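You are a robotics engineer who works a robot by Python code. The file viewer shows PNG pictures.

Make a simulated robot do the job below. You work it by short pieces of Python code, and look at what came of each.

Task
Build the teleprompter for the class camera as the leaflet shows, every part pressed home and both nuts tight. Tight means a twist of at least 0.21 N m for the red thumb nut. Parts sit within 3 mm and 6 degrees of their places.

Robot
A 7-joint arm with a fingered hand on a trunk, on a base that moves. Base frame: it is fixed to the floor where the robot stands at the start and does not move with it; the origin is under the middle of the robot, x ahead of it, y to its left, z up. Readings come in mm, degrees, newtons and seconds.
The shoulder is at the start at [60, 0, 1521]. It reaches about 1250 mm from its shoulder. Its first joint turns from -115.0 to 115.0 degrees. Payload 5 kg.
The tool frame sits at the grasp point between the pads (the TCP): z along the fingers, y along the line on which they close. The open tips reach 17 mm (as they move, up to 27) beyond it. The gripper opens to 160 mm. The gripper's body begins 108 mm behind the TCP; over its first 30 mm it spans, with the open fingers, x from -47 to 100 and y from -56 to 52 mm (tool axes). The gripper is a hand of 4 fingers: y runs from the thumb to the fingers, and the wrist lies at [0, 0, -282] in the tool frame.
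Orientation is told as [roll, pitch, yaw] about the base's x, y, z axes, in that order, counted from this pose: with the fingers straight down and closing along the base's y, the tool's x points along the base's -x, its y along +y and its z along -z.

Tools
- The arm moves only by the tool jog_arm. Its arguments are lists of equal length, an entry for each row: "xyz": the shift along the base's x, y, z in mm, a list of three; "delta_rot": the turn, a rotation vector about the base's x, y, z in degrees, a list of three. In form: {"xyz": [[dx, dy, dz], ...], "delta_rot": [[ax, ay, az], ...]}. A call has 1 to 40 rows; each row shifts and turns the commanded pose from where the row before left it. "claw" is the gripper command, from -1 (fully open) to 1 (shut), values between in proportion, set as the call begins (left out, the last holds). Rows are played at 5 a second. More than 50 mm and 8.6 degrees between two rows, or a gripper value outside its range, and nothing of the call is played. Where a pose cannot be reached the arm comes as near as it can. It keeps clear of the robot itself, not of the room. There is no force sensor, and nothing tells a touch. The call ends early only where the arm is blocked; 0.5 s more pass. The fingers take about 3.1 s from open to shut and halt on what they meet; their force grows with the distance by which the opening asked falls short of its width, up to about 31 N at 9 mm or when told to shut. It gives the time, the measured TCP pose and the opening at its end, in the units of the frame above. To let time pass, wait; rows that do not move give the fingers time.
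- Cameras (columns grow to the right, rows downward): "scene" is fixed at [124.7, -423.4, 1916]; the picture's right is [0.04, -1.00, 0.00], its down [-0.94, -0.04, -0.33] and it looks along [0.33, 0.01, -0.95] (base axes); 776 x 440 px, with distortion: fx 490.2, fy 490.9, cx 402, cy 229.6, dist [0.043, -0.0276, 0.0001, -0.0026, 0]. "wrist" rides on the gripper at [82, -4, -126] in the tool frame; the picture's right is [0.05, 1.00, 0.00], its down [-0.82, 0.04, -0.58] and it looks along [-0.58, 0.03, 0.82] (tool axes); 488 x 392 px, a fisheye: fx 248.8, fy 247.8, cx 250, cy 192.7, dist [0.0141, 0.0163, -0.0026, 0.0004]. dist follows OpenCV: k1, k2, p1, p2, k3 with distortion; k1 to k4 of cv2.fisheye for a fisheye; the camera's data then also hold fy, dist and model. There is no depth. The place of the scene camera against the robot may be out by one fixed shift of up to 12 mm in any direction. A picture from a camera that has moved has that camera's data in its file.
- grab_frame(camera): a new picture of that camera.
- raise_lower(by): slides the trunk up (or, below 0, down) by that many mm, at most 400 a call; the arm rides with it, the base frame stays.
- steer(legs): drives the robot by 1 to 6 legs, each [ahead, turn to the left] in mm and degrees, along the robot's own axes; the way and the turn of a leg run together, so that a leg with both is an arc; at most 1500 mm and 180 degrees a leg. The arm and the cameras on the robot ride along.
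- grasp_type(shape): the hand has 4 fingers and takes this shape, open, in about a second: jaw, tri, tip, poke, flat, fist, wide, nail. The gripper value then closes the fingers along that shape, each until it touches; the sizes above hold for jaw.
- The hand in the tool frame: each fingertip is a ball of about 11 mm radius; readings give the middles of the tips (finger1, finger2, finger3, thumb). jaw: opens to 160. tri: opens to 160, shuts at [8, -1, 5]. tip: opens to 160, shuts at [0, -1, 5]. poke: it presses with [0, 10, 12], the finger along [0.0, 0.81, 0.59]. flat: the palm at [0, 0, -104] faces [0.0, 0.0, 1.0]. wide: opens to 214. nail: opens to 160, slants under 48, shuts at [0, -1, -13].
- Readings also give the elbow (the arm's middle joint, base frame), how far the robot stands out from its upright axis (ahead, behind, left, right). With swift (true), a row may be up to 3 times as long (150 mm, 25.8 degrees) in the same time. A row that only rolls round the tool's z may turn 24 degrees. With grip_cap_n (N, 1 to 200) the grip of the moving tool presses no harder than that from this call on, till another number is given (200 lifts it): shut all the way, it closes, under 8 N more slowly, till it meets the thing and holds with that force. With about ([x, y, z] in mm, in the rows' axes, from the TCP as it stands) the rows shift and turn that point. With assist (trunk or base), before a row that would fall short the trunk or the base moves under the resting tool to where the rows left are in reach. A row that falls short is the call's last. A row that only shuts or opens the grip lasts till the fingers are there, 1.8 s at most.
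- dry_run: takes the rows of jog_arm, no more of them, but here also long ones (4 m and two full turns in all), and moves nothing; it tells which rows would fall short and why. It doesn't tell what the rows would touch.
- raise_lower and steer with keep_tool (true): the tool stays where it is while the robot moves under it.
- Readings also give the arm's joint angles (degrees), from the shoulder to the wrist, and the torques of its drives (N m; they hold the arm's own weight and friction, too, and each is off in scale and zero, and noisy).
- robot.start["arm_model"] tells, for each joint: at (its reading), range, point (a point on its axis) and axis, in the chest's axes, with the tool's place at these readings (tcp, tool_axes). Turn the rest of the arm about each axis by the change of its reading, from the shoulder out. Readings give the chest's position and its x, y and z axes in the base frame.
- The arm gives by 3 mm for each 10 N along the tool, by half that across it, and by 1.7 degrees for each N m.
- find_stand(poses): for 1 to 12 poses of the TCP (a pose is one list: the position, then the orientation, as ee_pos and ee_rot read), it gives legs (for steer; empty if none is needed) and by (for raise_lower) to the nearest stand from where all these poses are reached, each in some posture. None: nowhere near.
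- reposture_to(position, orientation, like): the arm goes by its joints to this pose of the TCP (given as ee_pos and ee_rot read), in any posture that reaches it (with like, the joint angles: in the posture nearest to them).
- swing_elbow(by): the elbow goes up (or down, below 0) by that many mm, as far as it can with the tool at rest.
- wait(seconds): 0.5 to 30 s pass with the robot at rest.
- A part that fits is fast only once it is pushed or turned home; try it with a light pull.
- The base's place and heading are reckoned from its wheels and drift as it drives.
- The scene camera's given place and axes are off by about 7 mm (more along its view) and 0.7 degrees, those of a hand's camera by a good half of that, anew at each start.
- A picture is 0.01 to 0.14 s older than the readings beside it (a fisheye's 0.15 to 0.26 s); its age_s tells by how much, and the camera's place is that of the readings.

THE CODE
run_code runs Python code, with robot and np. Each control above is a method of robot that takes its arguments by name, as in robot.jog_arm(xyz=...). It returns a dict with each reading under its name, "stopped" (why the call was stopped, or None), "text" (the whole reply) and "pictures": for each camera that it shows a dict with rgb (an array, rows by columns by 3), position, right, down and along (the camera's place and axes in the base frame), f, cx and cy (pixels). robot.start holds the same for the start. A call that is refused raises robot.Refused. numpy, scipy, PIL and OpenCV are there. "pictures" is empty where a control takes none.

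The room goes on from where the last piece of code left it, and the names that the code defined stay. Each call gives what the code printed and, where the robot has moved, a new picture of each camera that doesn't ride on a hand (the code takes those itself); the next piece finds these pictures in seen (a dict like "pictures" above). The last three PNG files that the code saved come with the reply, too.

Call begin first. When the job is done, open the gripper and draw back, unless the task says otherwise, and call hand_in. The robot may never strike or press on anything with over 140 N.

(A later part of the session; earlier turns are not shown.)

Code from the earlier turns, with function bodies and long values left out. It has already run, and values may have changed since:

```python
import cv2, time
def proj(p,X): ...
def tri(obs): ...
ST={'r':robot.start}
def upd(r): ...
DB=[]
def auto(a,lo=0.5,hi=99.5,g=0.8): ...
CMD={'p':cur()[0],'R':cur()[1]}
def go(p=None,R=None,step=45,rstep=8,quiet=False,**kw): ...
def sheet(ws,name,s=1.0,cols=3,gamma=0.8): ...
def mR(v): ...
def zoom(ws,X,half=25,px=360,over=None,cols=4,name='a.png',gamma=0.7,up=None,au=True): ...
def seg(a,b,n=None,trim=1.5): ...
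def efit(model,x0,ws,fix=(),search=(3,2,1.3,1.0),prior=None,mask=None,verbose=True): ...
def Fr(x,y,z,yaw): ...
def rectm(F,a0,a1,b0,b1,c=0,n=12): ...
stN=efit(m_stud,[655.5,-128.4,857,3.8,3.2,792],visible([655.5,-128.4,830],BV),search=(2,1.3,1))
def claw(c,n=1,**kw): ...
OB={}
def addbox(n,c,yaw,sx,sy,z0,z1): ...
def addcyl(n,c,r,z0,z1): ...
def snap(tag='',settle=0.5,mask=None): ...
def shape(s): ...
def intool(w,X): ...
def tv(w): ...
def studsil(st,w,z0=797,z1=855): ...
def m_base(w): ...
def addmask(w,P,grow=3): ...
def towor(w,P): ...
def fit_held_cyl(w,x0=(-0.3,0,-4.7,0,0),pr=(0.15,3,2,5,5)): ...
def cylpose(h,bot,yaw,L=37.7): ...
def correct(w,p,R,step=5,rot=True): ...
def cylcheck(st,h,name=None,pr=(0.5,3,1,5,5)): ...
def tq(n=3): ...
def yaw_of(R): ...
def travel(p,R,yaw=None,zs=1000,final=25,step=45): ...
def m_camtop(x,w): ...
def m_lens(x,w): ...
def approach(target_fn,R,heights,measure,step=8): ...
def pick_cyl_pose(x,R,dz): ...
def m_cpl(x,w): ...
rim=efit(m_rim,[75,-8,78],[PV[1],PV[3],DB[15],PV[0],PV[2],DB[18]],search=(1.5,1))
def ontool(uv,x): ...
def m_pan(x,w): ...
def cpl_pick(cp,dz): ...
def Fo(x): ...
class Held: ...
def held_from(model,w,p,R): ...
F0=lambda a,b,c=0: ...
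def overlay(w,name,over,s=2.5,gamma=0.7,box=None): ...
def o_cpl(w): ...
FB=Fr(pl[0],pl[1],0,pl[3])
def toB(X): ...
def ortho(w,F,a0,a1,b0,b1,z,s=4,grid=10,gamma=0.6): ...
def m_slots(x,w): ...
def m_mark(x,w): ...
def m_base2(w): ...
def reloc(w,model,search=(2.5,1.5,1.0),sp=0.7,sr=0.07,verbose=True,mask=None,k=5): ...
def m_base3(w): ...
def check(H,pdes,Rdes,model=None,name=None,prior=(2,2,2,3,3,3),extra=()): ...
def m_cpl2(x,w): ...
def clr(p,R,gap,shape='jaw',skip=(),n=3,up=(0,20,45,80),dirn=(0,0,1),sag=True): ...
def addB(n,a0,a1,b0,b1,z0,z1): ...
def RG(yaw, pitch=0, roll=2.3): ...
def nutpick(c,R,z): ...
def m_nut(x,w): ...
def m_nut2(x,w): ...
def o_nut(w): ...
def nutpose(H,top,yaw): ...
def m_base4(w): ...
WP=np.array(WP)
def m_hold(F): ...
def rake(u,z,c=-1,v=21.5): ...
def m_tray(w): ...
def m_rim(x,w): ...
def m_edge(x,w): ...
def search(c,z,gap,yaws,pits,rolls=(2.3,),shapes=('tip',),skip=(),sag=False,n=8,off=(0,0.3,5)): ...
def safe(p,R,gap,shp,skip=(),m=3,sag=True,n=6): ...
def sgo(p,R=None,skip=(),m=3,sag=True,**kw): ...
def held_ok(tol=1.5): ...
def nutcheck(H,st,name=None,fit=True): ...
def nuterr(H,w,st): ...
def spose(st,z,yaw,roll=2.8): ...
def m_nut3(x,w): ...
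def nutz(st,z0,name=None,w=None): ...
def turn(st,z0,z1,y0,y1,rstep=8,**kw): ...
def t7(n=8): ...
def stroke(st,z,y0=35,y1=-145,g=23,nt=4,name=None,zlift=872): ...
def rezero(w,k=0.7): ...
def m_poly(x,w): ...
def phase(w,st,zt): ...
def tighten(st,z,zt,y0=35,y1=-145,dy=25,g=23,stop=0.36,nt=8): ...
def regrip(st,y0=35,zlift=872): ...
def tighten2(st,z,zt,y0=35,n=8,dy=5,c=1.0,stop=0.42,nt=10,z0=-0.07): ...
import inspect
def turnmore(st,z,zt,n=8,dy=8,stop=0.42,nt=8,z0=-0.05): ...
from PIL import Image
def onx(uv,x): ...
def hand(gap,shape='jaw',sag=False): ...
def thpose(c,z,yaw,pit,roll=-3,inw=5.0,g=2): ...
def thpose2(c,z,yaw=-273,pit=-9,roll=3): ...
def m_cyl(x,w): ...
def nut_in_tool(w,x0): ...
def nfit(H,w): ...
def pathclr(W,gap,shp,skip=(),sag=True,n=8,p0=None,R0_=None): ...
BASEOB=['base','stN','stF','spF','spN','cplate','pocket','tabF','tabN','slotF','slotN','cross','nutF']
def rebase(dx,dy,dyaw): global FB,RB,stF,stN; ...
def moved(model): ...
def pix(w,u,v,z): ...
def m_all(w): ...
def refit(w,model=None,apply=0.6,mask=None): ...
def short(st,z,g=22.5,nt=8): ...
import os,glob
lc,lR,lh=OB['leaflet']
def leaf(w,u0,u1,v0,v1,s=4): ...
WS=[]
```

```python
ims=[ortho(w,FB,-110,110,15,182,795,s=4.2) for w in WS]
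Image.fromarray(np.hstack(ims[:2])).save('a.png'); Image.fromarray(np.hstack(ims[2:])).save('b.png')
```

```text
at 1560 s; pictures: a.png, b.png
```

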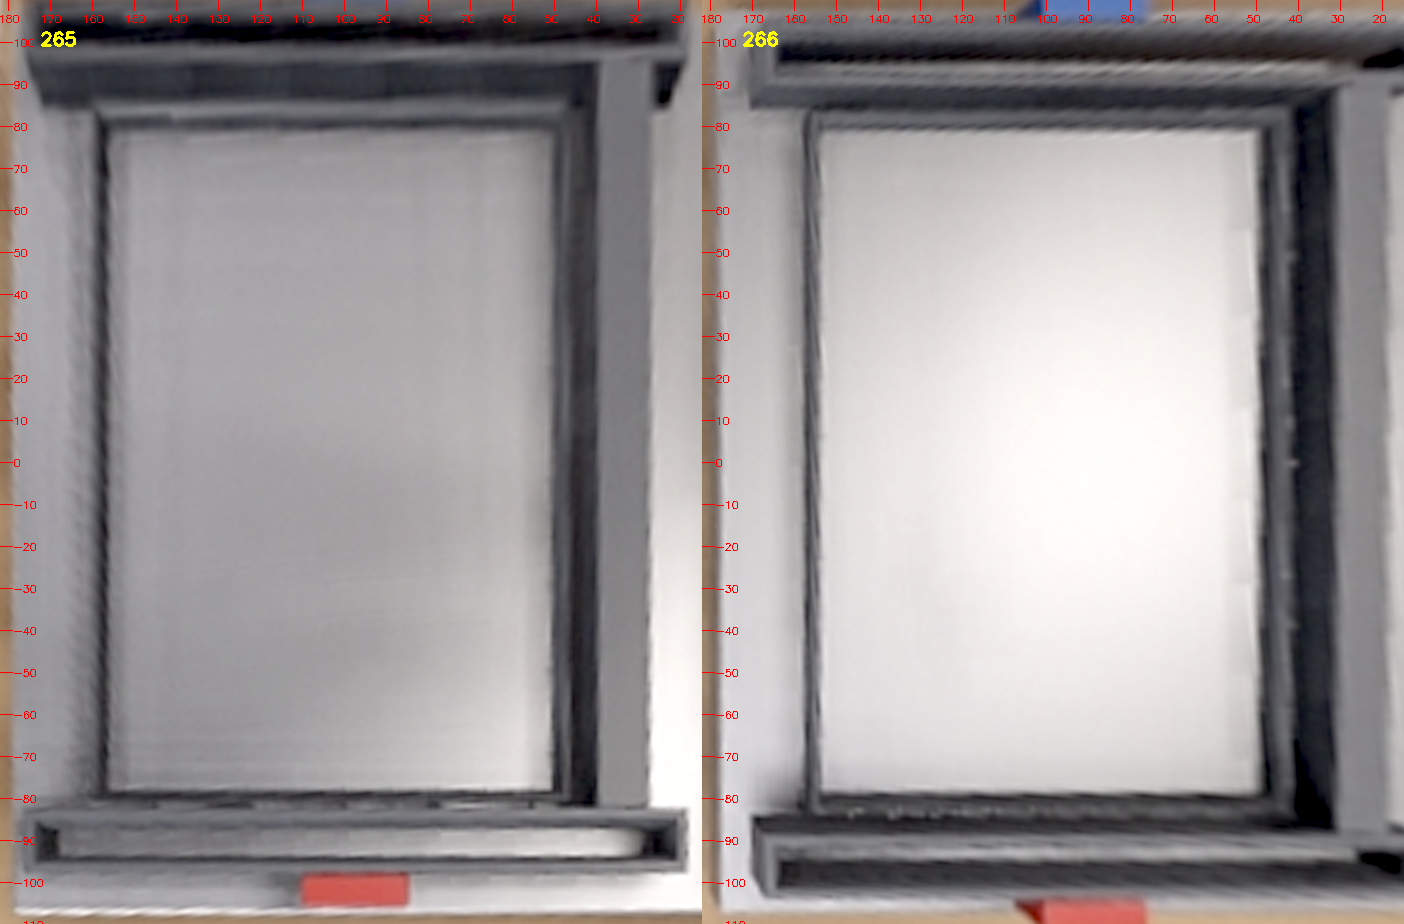

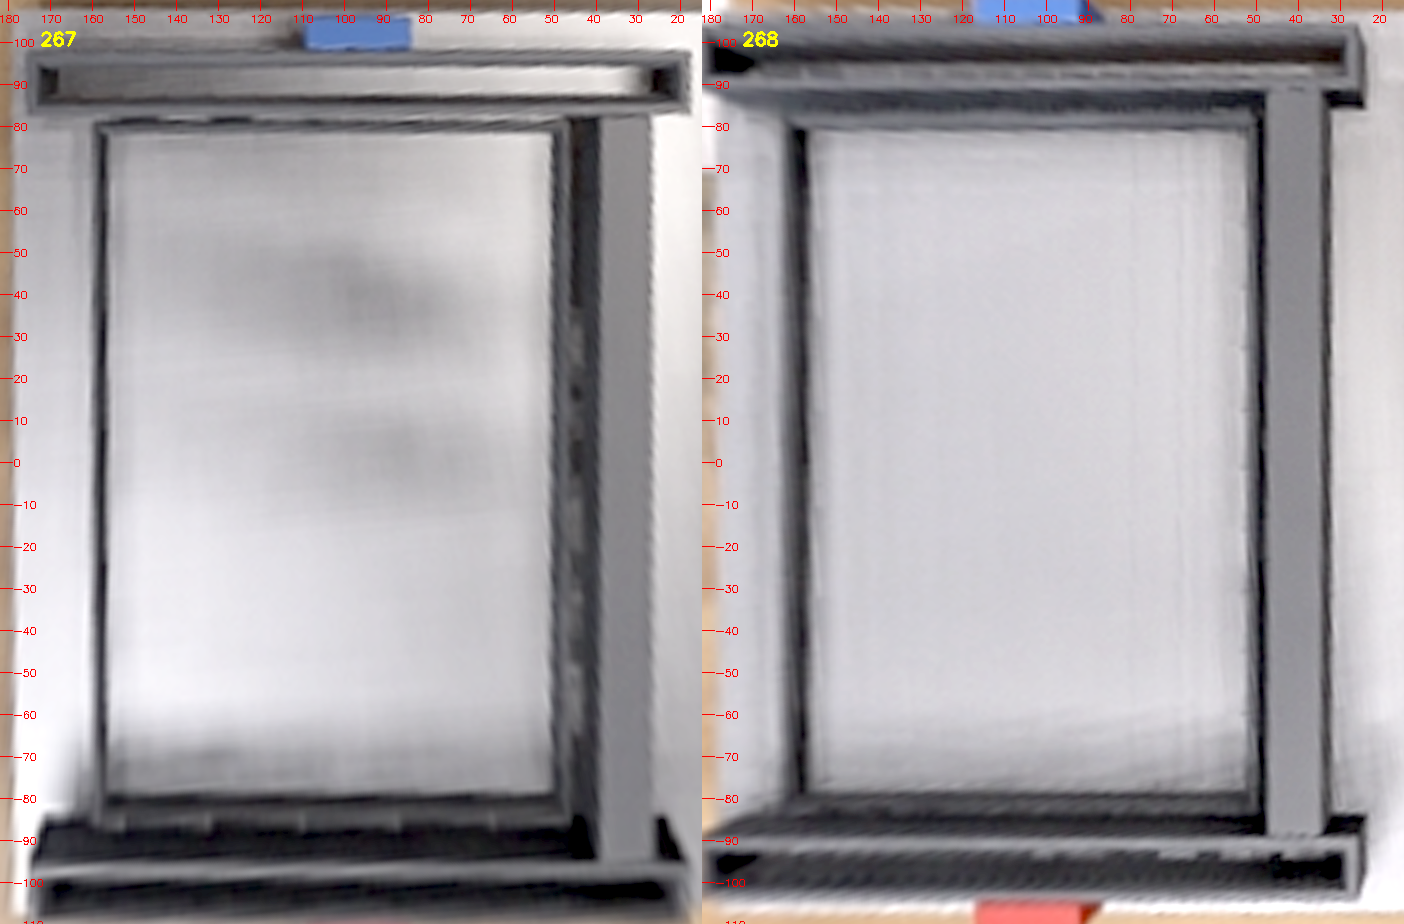

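```python
for k in ['tablet','gbar','camera','bay','mic','light1','light2','yellow','white']: print(k,OB[k][0],OB[k][2])
go([720,-60,1010],quiet=True)
TS=[]
for p,yaw,pit in [((600,-700,1000),-186,0),((590,-735,1000),-96,0),((470,-735,1010),-96,0),((590,-720,1000),-6,0)]:
    R=RG(yaw,pit,0); print(clr(p,R,160,'jaw',sag=False)); travel(p,R,yaw=yaw,zs=1000); w=snap(); TS.append(w)
sheet(TS,'a.png',s=1.6,cols=2)
```

```text
tablet [ 586. -757.  799.] [78.5 52.  14. ]
gbar [ 585. -682.  789.] [50.  4.  4.]
camera [ 651.7 -619.5  819. ] [28.5 42.5 34. ]
bay [ 646.  -675.   802.5] [23.  14.  17.5]
mic [ 438.5 -783.6  810.5] [40.66 13.   25.5 ]
light1 [ 446.  -683.   818.5] [30.5 14.5 33.5]
light2 [ 440.5 -737.   818.5] [30.5 14.5 33.5]
yellow [ 361.5 -773.4  817. ] [26.69  2.   32.  ]
white [ 366.85 -728.25  817.  ] [26.64  2.   32.  ]
[(131.7, 'camera'), (147.8, 'lens'), (152.7, 'leaflet')]
t 1565.1 pos [599.2, -700.9, 999.0] rot [-0.2, 0.2, 175.4] gap 159.7 stop None q [0.0, 54.6, -19.3, 75.9, 20.3, 52.7, 35.6] elb [382.4, -374.0, 1528.7]
[(105.8, 'leaflet'), (134.3, 'light2'), (135.9, 'light1')]
t 1568.6 pos [589.2, -735.4, 1000.1] rot [-0.2, 0.0, -94.9] gap 159.7 stop None q [13.8, 55.3, 1.2, 71.3, -1.4, 53.6, -42.5] elb [323.7, -446.1, 1520.3]
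[(145.0, 'white'), (145.5, 'light2'), (149.2, 'light1')]
t 1570.5 pos [469.9, -737.1, 1011.6] rot [-0.3, 0.0, -95.0] gap 159.7 stop None q [21.1, 46.9, 1.5, 87.1, -1.7, 46.2, -49.0] elb [257.3, -442.1, 1583.6]
[(130.0, 'camera'), (152.6, 'lens'), (160.0, 'leaflet')]
t 1573.9 pos [589.4, -722.3, 999.6] rot [0.0, 0.4, -4.8] gap 159.7 stop None q [24.7, 56.1, 21.6, 73.6, -22.4, 54.6, -119.0] elb [272.1, -487.0, 1516.5]
at 1574 s; pictures: scene, a.png
```

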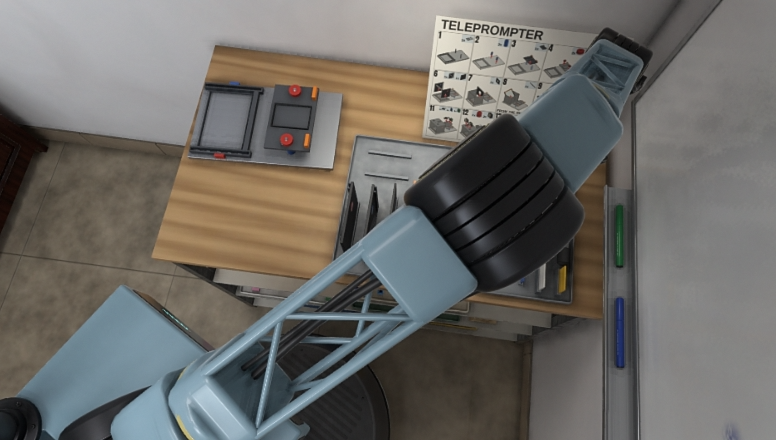

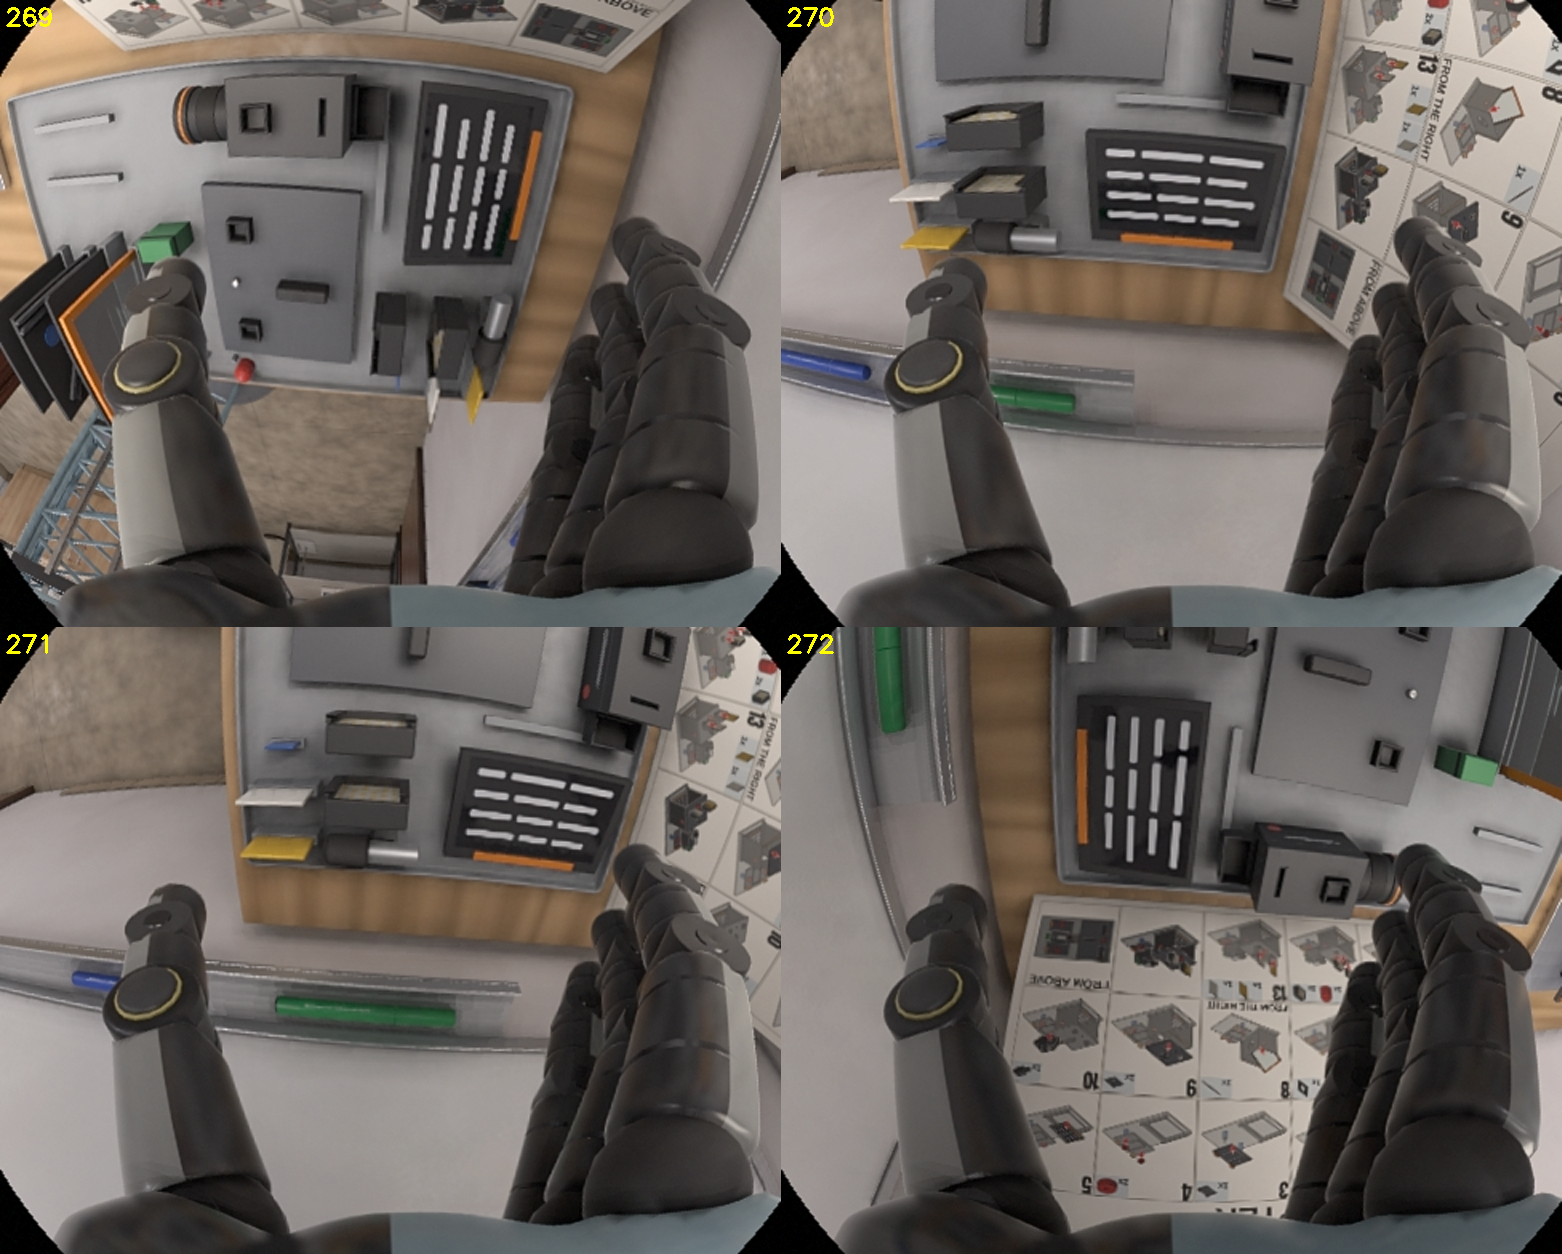

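```python
def S4(ws,i,u,v,s=1.6,cols=2):
    return ws[i],np.array([(u-(i%cols)*round(488*s)+0.5)/s-0.5,(v-(i//cols)*round(392*s)+0.5)/s-0.5])
for nm,obs in [('ledge corner',[(1,1134,371),(2,520,983),(3,955,805)]),('ledge back',[(1,1136,425),(3,876,806)]),('green end',[(1,1075,402),(2,455,1015),(3,893,731)]),
   ('tab NL',[(0,404,263),(1,1086,129),(2,461,748),(3,1211,701)]),('tab FL',[(0,420,82),(1,1285,145),(2,632,777)]),('tab FR',[(0,547,96),(1,1268,258),(2,592,875),(3,1078,872)]),('tab NR',[(0,515,264),(1,1091,241),(2,446,855),(3,1078,697)])]:
    X,e=tri([S4(TS,*o) for o in obs]); print(nm,X,np.abs(e).max())
```

```text
ledge corner [ 552.46 -847.01  921.52] 1.4
ledge back [ 545.6  -912.04  917.53] 0.1
green end [ 504.21 -873.86  927.03] 1.8
tab NL [ 514.76 -699.13  811.63] 0.7
tab FL [ 668.46 -714.14  813.65] 0.6
tab FR [ 661.57 -822.08  792.52] 2.8
tab NR [ 505.12 -801.33  798.66] 1.6
at 1574 s; pictures: none, as the robot has not moved
```

```python
print(pix(TS[2],0,(940-627)/1.6,921.5),pix(TS[2],250/1.6,(968-627)/1.6,921.5))
u=np.array([np.cos(np.radians(-6.2)),np.sin(np.radians(-6.2))]); v=np.array([u[1],-u[0]])
c0=np.array([552.5,-847]); addbox('ledge',c0-u*400+v*35,-6.2,800,70,905,930)
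addbox('wall',c0+v*(60+50),-6.2,1600,100,700,2000)
def m_tab(x,w):
    F,R=Fo(x); return rectm(F,-x[6],x[6],-x[7],x[7],n=20)
tb=efit(m_tab,[587.7,-758.5,805,7,0,-6,77.5,52,],TS,search=(4,2.5,1.5,1))
F,R=Fo(tb); print([F(a*tb[6],b*tb[7]) for a in(-1,1) for b in(-1,1)],R[:,2])
zoom(TS,tb[:3],115,700,cols=2,over=[l[0] for l in m_tab(tb,None)])
```

```text
[  68.49 -798.79  921.5 ] [ 355.66 -828.71  921.5 ]
[ 586.14 -758.53  803.85   11.08   -0.78   -6.43   78.46   53.71] mad 0.20 n 293 sd [0.06 0.1  0.24 0.35 0.15 0.07 0.06 0.17]
[array([ 502.28, -802.08,  793.3 ]), array([ 514.09, -697.33,  813.97]), array([ 658.2 , -819.74,  793.74]), array([ 670.01, -714.99,  814.41])] [-0.02 -0.19  0.98]
at 1574 s; pictures: a.png
```

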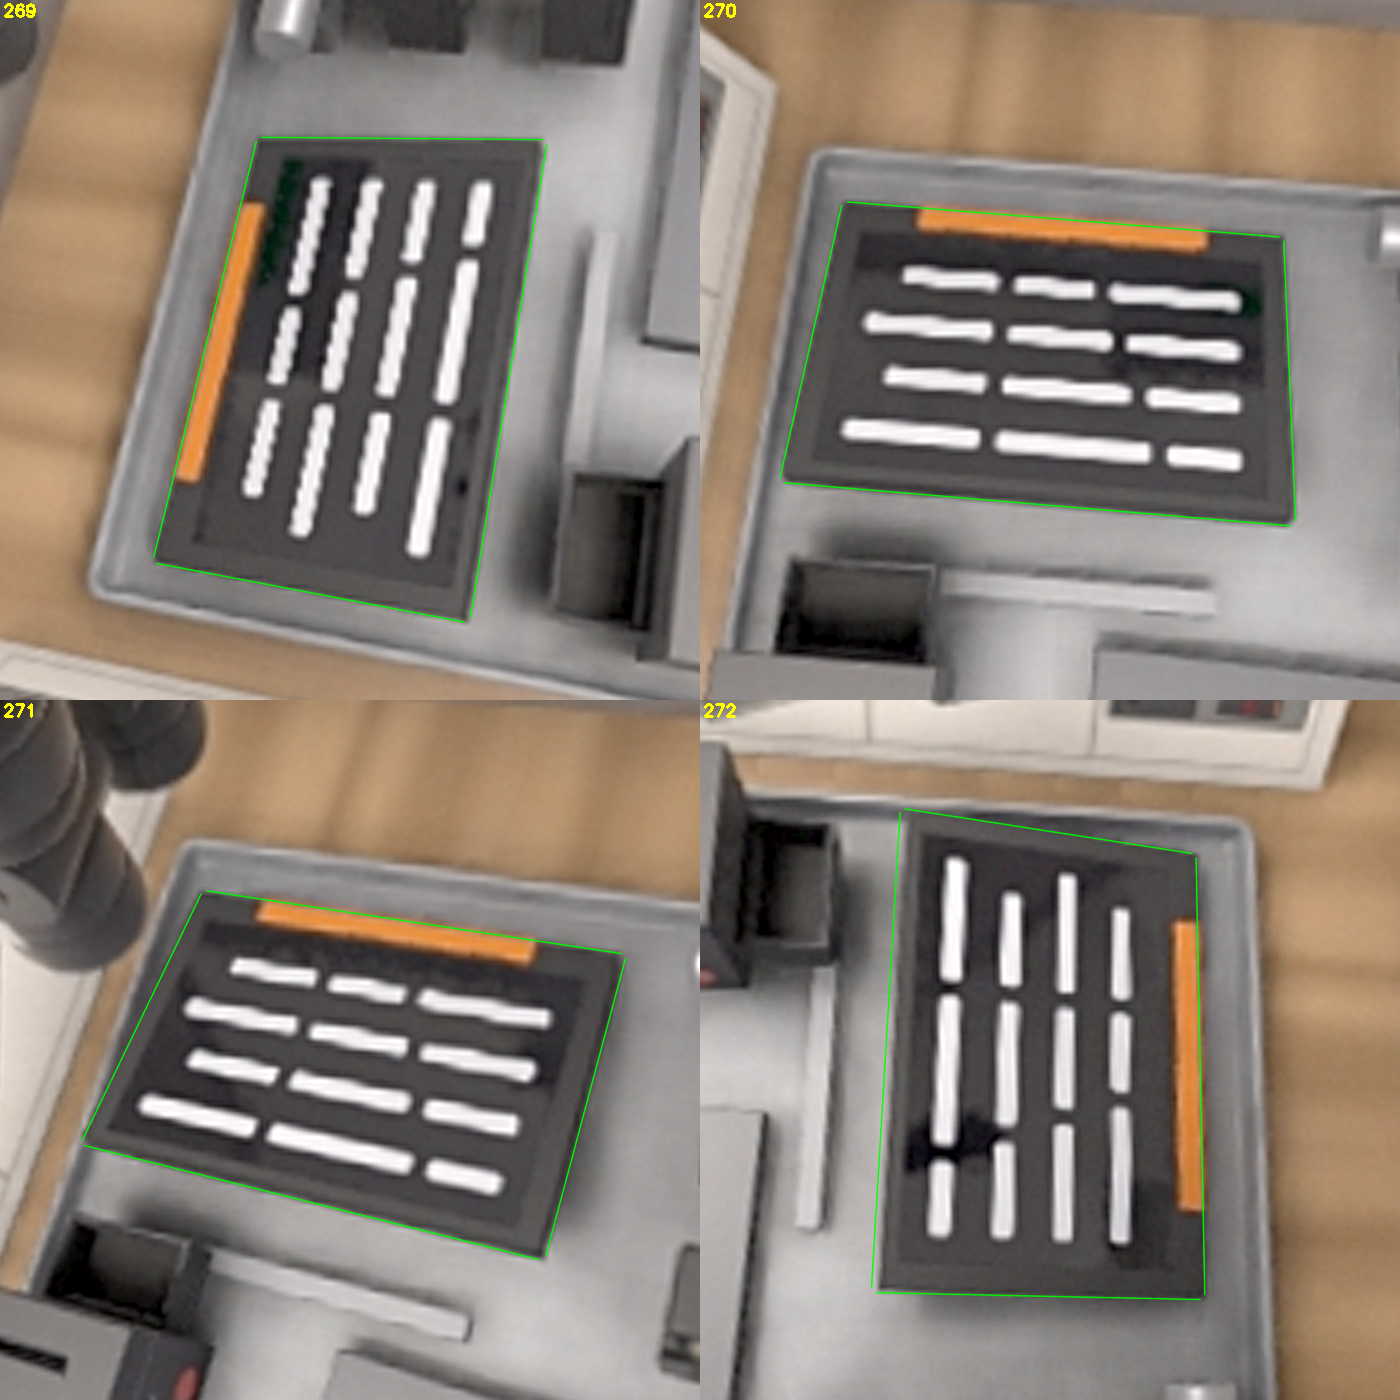

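```python
from scipy import ndimage as ndi
def blobs(w,F,s=4):
    A,B=np.meshgrid(np.arange(-72,72,1/s),np.arange(-44,48,1/s),indexing='ij'); o=F(0,0); X=o+A[...,None]*(F(1,0)-o)+B[...,None]*(F(0,1)-o)
    uv=proj(w,X.reshape(-1,3)).reshape(A.shape+(2,)).astype(np.float32); im=cv2.remap(w['rgb'],uv[...,0],uv[...,1],cv2.INTER_CUBIC).astype(float)[...,2]
    th=(np.percentile(im,95)+np.percentile(im,30))/2; lab,n=ndi.label(im>th); out=[]
    for i in range(1,n+1):
        m=lab==i
        if m.sum()>60*s*s and not(m[0].any() or m[-1].any() or m[:,0].any() or m[:,-1].any()): out.append((A[m].mean(),B[m].mean(),np.ptp(A[m]),np.ptp(B[m])))
    return sorted(out,key=lambda q:(round((q[1]+30)/19),q[0]))
BL=[blobs(w,F) for w in TS]; print([len(b) for b in BL]); print(np.array(BL[1]))
PX=np.array([tri([(w,proj(w,F(b[k][0],b[k][1]))) for w,b in zip(TS,BL)])[0] for k in range(12)])
c=PX.mean(0); n=np.linalg.svd(PX-c)[2][2]; n*=np.sign(n[2]); print(c,n,np.degrees(np.arccos(n[2])),(PX-c)@n)
zoom([DB[i] for i in (13,14,18,19,20,31,34,2)],tb[:3],110,420,cols=4,up=(0,0,1))
```

```text
[12, 12, 12, 12]
[[-40.23 -24.73  43.75   7.25]
 [  0.44 -24.71  26.5    7.25]
 [ 36.07 -24.76  32.     7.25]
 [-43.82  -5.34  36.75   7.25]
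 [ -3.09  -5.3   34.25   7.25]
 [ 40.97  -5.22  42.25   7.  ]
 [-47.22  14.14  30.     7.25]
 [ -6.63  14.17  41.25   7.  ]
 [ 36.04  14.23  32.25   7.  ]
 [-50.83  33.85  23.     6.75]
 [ -9.82  33.86  48.25   6.75]
 [ 40.95  33.89  42.75   6.75]]
[ 583.25 -752.87  807.11] [-0.02 -0.19  0.98] 11.258126784079037 [ 0.09  0.06 -0.37  0.09  0.09  0.45 -0.23 -0.1  -0.28 -0.09  0.28 -0.01]
at 1574 s; pictures: a.png
```

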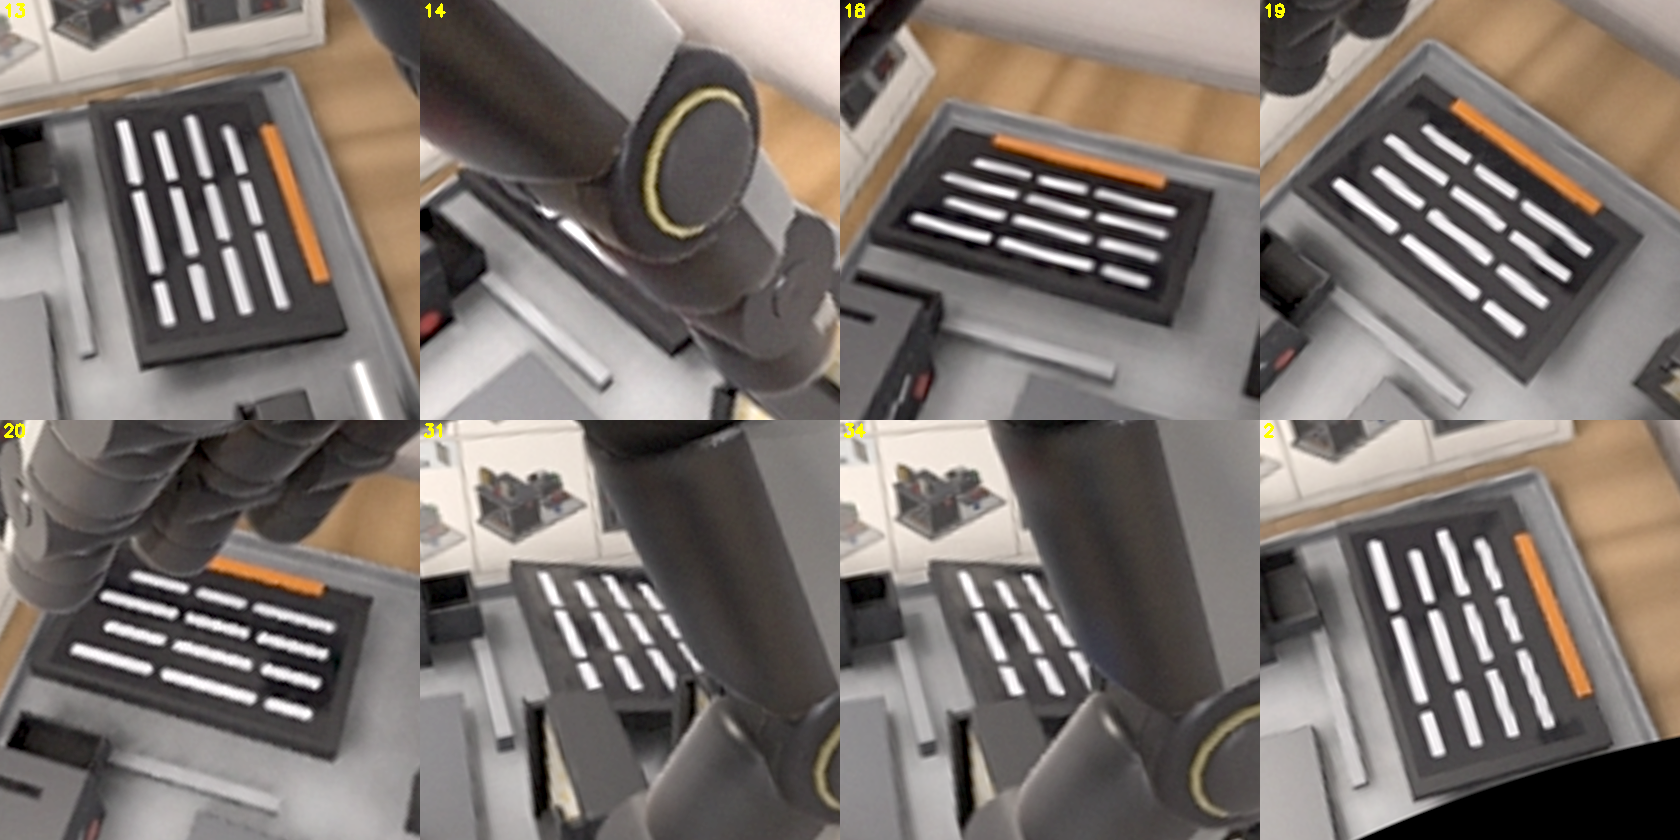

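```python
def boxsil(p,R,hx,hy,th,cam,n=20,cx=0,cy=0,both=False):
    """top face at local z=0, body below; silhouette edges of the 4 sides"""
    c=R.T@(np.array(cam)-p); F=lambda a,b,z:p+R@np.array([a+cx,b+cy,z]); c=c-[cx,cy,0]; L=[]
    for (a0,b0,a1,b1,vis) in [(-hx,-hy,hx,-hy,c[1]<-hy),(hx,-hy,hx,hy,c[0]>hx),(hx,hy,-hx,hy,c[1]>hy),(-hx,hy,-hx,-hy,c[0]<-hx)]:
        z=-th if vis else 0; L.append(seg(F(a0,b0,z),F(a1,b1,z),n))
        if vis and both: L.append(seg(F(a0,b0,0),F(a1,b1,0),n))
    return L
def m_tab(x,w): return boxsil(np.array(x[:3]),mR(x[3:6]),x[6],x[7],x[8],w['position'])
x0=np.r_[tb[:3]+[0,-0.3,2],tb[3:6],78.3,52.5,10]
tb2=efit(m_tab,x0,TS+[DB[i] for i in (13,18,19,12)],search=(3,2,1.3,1),prior=(5,5,0.3,0.1,0.1,3,5,5,3))
Ft,Rt=Fo(tb2); print('text in tablet frame',(PX-tb2[:3])@Rt)
zoom(TS,tb2[:3],115,700,cols=2,over=[l[0] for l in m_tab(tb2,TS[0])+m_tab(tb2,TS[2])]); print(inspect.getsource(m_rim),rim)
```

```text
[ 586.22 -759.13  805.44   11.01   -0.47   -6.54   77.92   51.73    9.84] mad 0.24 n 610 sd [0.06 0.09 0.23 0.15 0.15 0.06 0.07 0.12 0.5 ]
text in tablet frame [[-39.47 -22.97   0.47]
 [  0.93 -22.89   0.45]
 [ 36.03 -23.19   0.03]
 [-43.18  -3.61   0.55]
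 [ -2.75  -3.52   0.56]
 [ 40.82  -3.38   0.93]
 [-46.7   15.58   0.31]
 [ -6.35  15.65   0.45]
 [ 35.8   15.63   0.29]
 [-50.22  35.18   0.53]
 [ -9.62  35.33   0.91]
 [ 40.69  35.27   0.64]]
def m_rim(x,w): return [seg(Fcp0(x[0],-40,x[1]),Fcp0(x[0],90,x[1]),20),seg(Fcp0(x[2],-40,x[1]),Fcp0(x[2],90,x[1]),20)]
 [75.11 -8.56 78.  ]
at 1574 s; pictures: a.png
```

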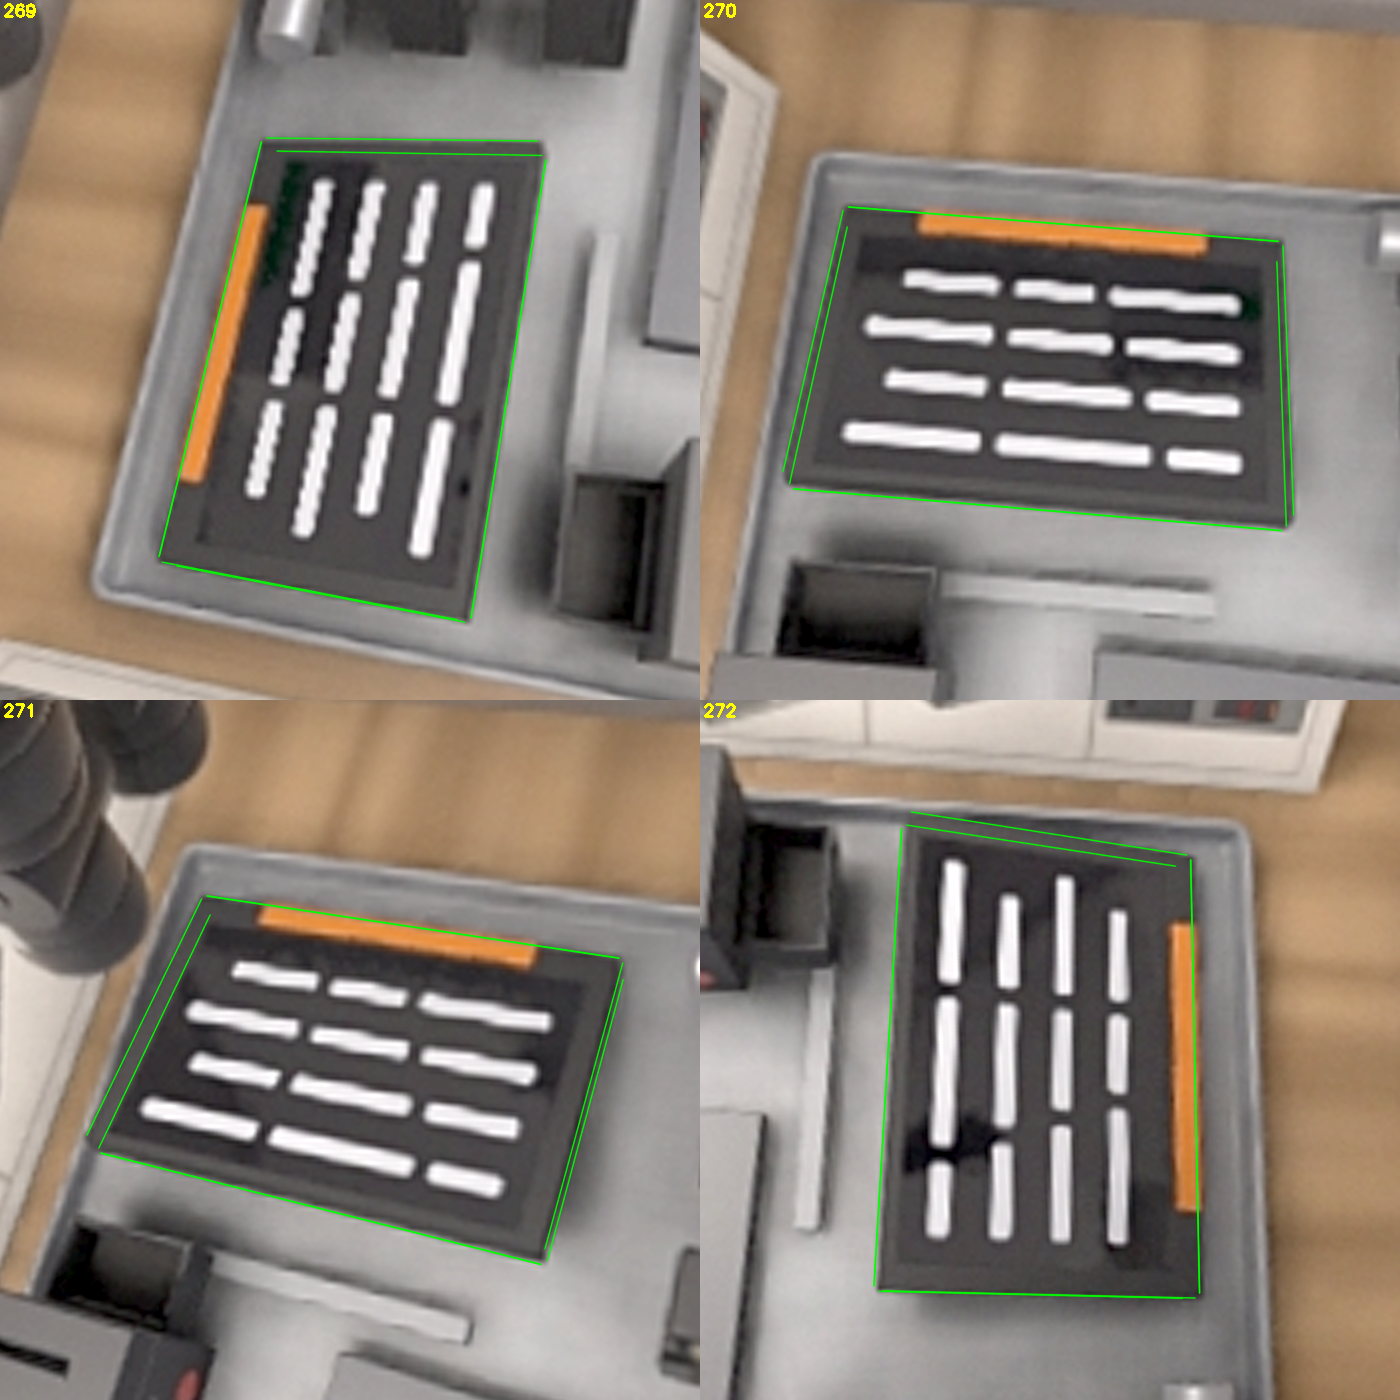

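```python
print(WP)
FT=Fr(tb2[0],tb2[1],0,tb2[5])
Image.fromarray(np.hstack([ortho(TS[0],FT,40,130,-80,110,794.3,s=4),ortho(TS[1],FT,40,130,-80,110,794.3,s=4)])).save('a.png')
Image.fromarray(np.hstack([ortho(TS[2],FT,-260,-60,-80,110,851,s=4),ortho(TS[1],FT,-260,-60,-80,110,851,s=4)])).save('b.png')
```

```text
[[  -1.    214.1  -120.1   -16.    118.37  -11.37]
 [  -0.9   203.   -115.1   -10.7   112.03   -8.4 ]
 [  -0.8   192.3  -109.1    -7.7   106.97   -4.13]
 [  -0.7   184.7  -103.3    -3.1   101.33   -0.23]
 [  -0.6   168.1   -98.9     0.7    97.07    3.03]
 [  -0.5   161.1   -93.2     3.4    91.37    6.07]
 [  -0.4   151.    -88.6     3.6    85.23    6.97]
 [  -0.2   127.6   -76.7     4.     75.1     5.97]
 [   0.    105.9   -67.4     3.8    63.93    6.03]
 [   0.2    86.    -56.5     3.6    53.2     5.8 ]
 [   0.4    63.9   -44.7     3.7    42.1     5.77]]
at 1574 s; pictures: a.png, b.png
```

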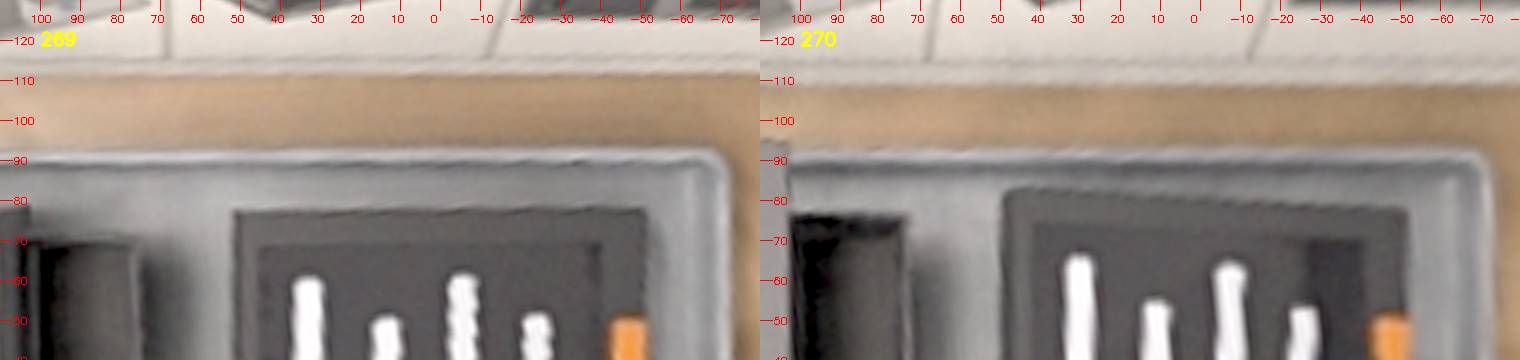

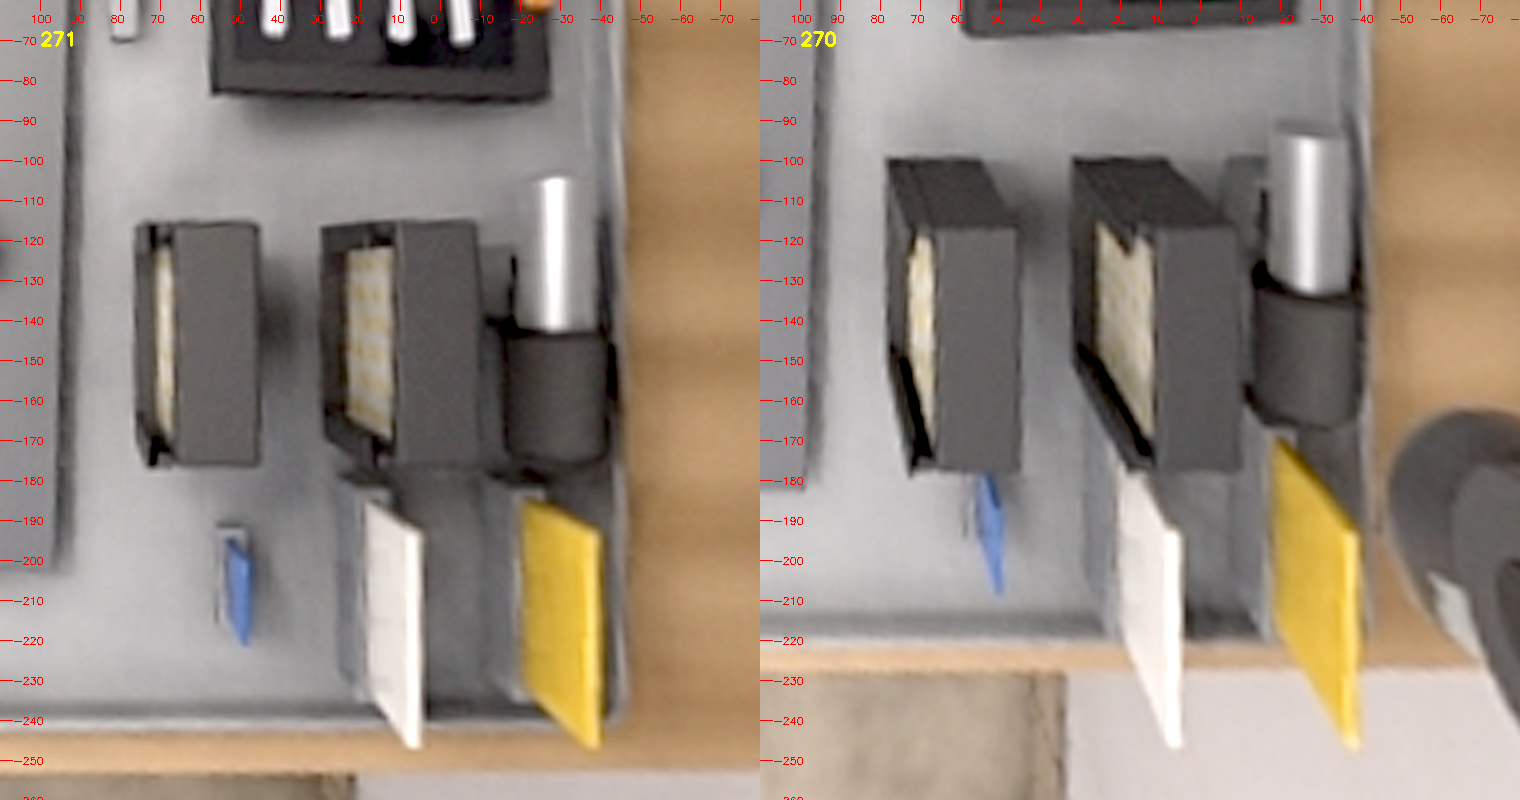

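```python
TX=(PX-tb2[:3])@Rt; TL=np.mean([[b[k][2] for k in range(12)] for b in BL],0)*0.99
TXb=np.array([np.mean([t[1] for t in TX[k//3*3:k//3*3+3]]) for k in range(12)])
def o_text(w=None):
    L=[]; F=lambda a,b,c=0:np.array([a,b,0.5])
    for k in range(12):
        a,b,l=TX[k,0],TXb[k],TL[k]/2
        L+=[seg(F(a-l+2,b-3.4),F(a+l-2,b-3.4),4),seg(F(a-l+2,b+3.4),F(a+l-2,b+3.4),4),seg(F(a-l,b-1.5),F(a-l,b+1.5),2),seg(F(a+l,b-1.5),F(a+l,b+1.5),2)]
    return L
def place(L,p,R): return [(P@R.T+p,T@R.T) for P,T in L]
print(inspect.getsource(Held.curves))
def m_tabfull(x,w): return place(o_text(),np.array(x[:3]),mR(x[3:6]))+boxsil(np.array(x[:3]),mR(x[3:6]),77.9,51.8,10,w['position'],n=10)
_hand1=hand
def hand(gap,shape='jaw',sag=False):
    if shape!='wide': return _hand1(gap,shape,sag)
    S=_hand1(min(gap,160),'jaw',False).copy(); ex=max(gap-160,0)/2; m=S[:,2]>-106; t=np.clip((S[:,2]+105)/110,0,1)
    S[m,1]+=np.sign(S[m,1])*ex*t[m]*1.1; S[m,2]-=ex*0.6*t[m]; return S
addbox('light1',FT(-146,59.5),tb2[5],61,29,785,851.5); addbox('light2',FT(-146,5.5),tb2[5],61,29,785,851.5)
OB['tablet']=(tb2[:3]-Rt[:,2]*5,Rt,np.array([78,52,5.]))
Rg=RG(tb2[5]-90,4,1.7); pg=FT(94,17.5,807.4)-Rg@[0,94,5]; pg-=FT(1,0,0)*0-0
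print(pg,clr(pg,Rg,166,'wide',n=8,sag=False),(pg+Rg@[0,-96,2.5]-FT(0,0,0))@mR([0,0,tb2[5]]))
shape('wide'); claw(-0.56,2); upd(robot.wait(seconds=0.8)); print(ST['r']['finger_gap'],ST['r']['fingertips'])
travel(pg+[0,0,75],Rg,yaw=tb2[5]-90,zs=990); w=snap()
tb3=efit(m_tabfull,tb2[:6],[w]); overlay(w,'a.png',[l[0] for l in m_tabfull(tb3,w)])
```

```text
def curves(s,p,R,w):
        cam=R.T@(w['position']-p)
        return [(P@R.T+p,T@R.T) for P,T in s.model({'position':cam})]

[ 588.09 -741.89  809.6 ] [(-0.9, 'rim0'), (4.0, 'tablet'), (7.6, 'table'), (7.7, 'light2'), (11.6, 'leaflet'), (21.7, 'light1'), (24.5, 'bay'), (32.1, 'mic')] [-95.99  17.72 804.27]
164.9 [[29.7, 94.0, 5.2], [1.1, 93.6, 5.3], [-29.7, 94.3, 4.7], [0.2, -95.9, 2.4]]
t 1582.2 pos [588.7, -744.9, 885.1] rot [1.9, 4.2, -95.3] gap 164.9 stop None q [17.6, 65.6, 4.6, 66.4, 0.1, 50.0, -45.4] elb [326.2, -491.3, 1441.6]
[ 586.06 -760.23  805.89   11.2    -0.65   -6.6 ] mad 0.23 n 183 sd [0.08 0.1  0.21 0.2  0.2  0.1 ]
at 1583 s; pictures: scene, a.png
```

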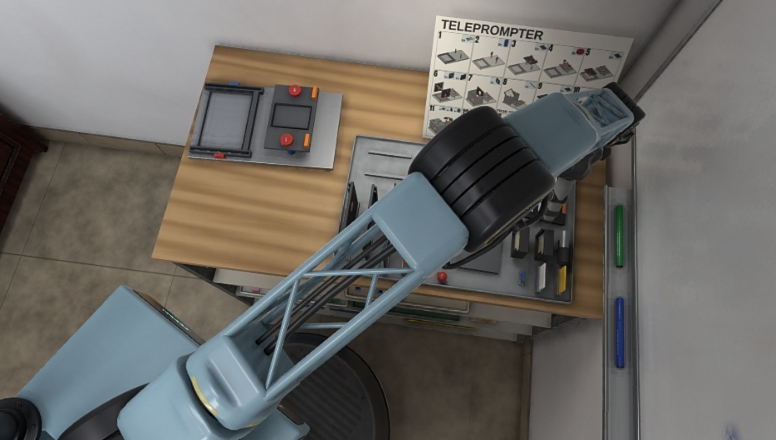

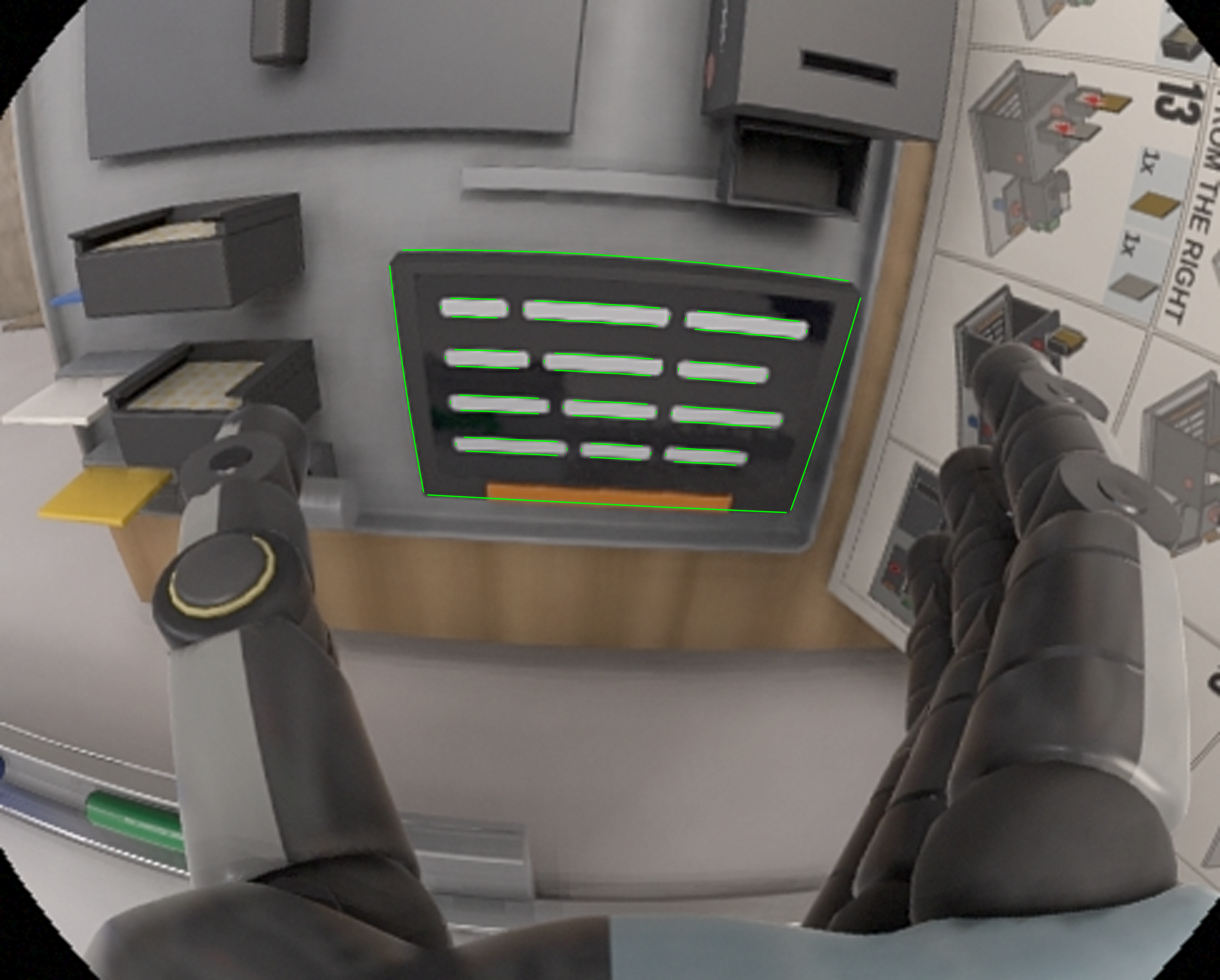

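```python
mT=lambda w:m_tabfull(tb2[:6],w)
def tipsin(w,p,R): return (towor(w,w['tips'])-p)@R
reloc(w,mT,sp=1.5,k=2)
correct(w,pg+[0,0,30],Rg,step=15); w=snap(); reloc(w,mT,sp=1.5,k=2); print(tipsin(w,tb2[:3],Rt))
correct(w,pg+[0,0,12],Rg,step=6); w=snap(); reloc(w,mT,sp=1.5,k=2); print(tipsin(w,tb2[:3],Rt)); t0=tq(3)
overlay(w,'a.png',[l[0] for l in mT(w)])
```

```text
reloc [ 0.12  1.13 -0.4   0.    0.01  0.03] mad 0.22 n 183 true-cmd [-0.72 -1.96 -0.42] [ 0.25 -0.15  1.28]
reloc [-0.23 -0.05  0.09 -0.    0.    0.02] mad 0.21 n 179 true-cmd [ 0.08 -1.67  0.06] [0.26 0.12 1.27]
[[ 94.68  53.16  24.42]
 [ 94.27  24.76  27.82]
 [ 94.95  -5.73  32.22]
 [-95.23  23.62  25.57]]
reloc [ 0.28 -0.02 -0.21 -0.02 -0.    0.03] mad 0.21 n 175 true-cmd [-0.55 -1.53 -0.12] [ 0.28 -0.07  1.26]
[[ 93.32  49.43   6.93]
 [ 92.93  21.03  10.29]
 [ 93.61  -9.47  14.64]
 [-96.56  19.62   6.56]]
at 1588 s; pictures: scene, a.png
```

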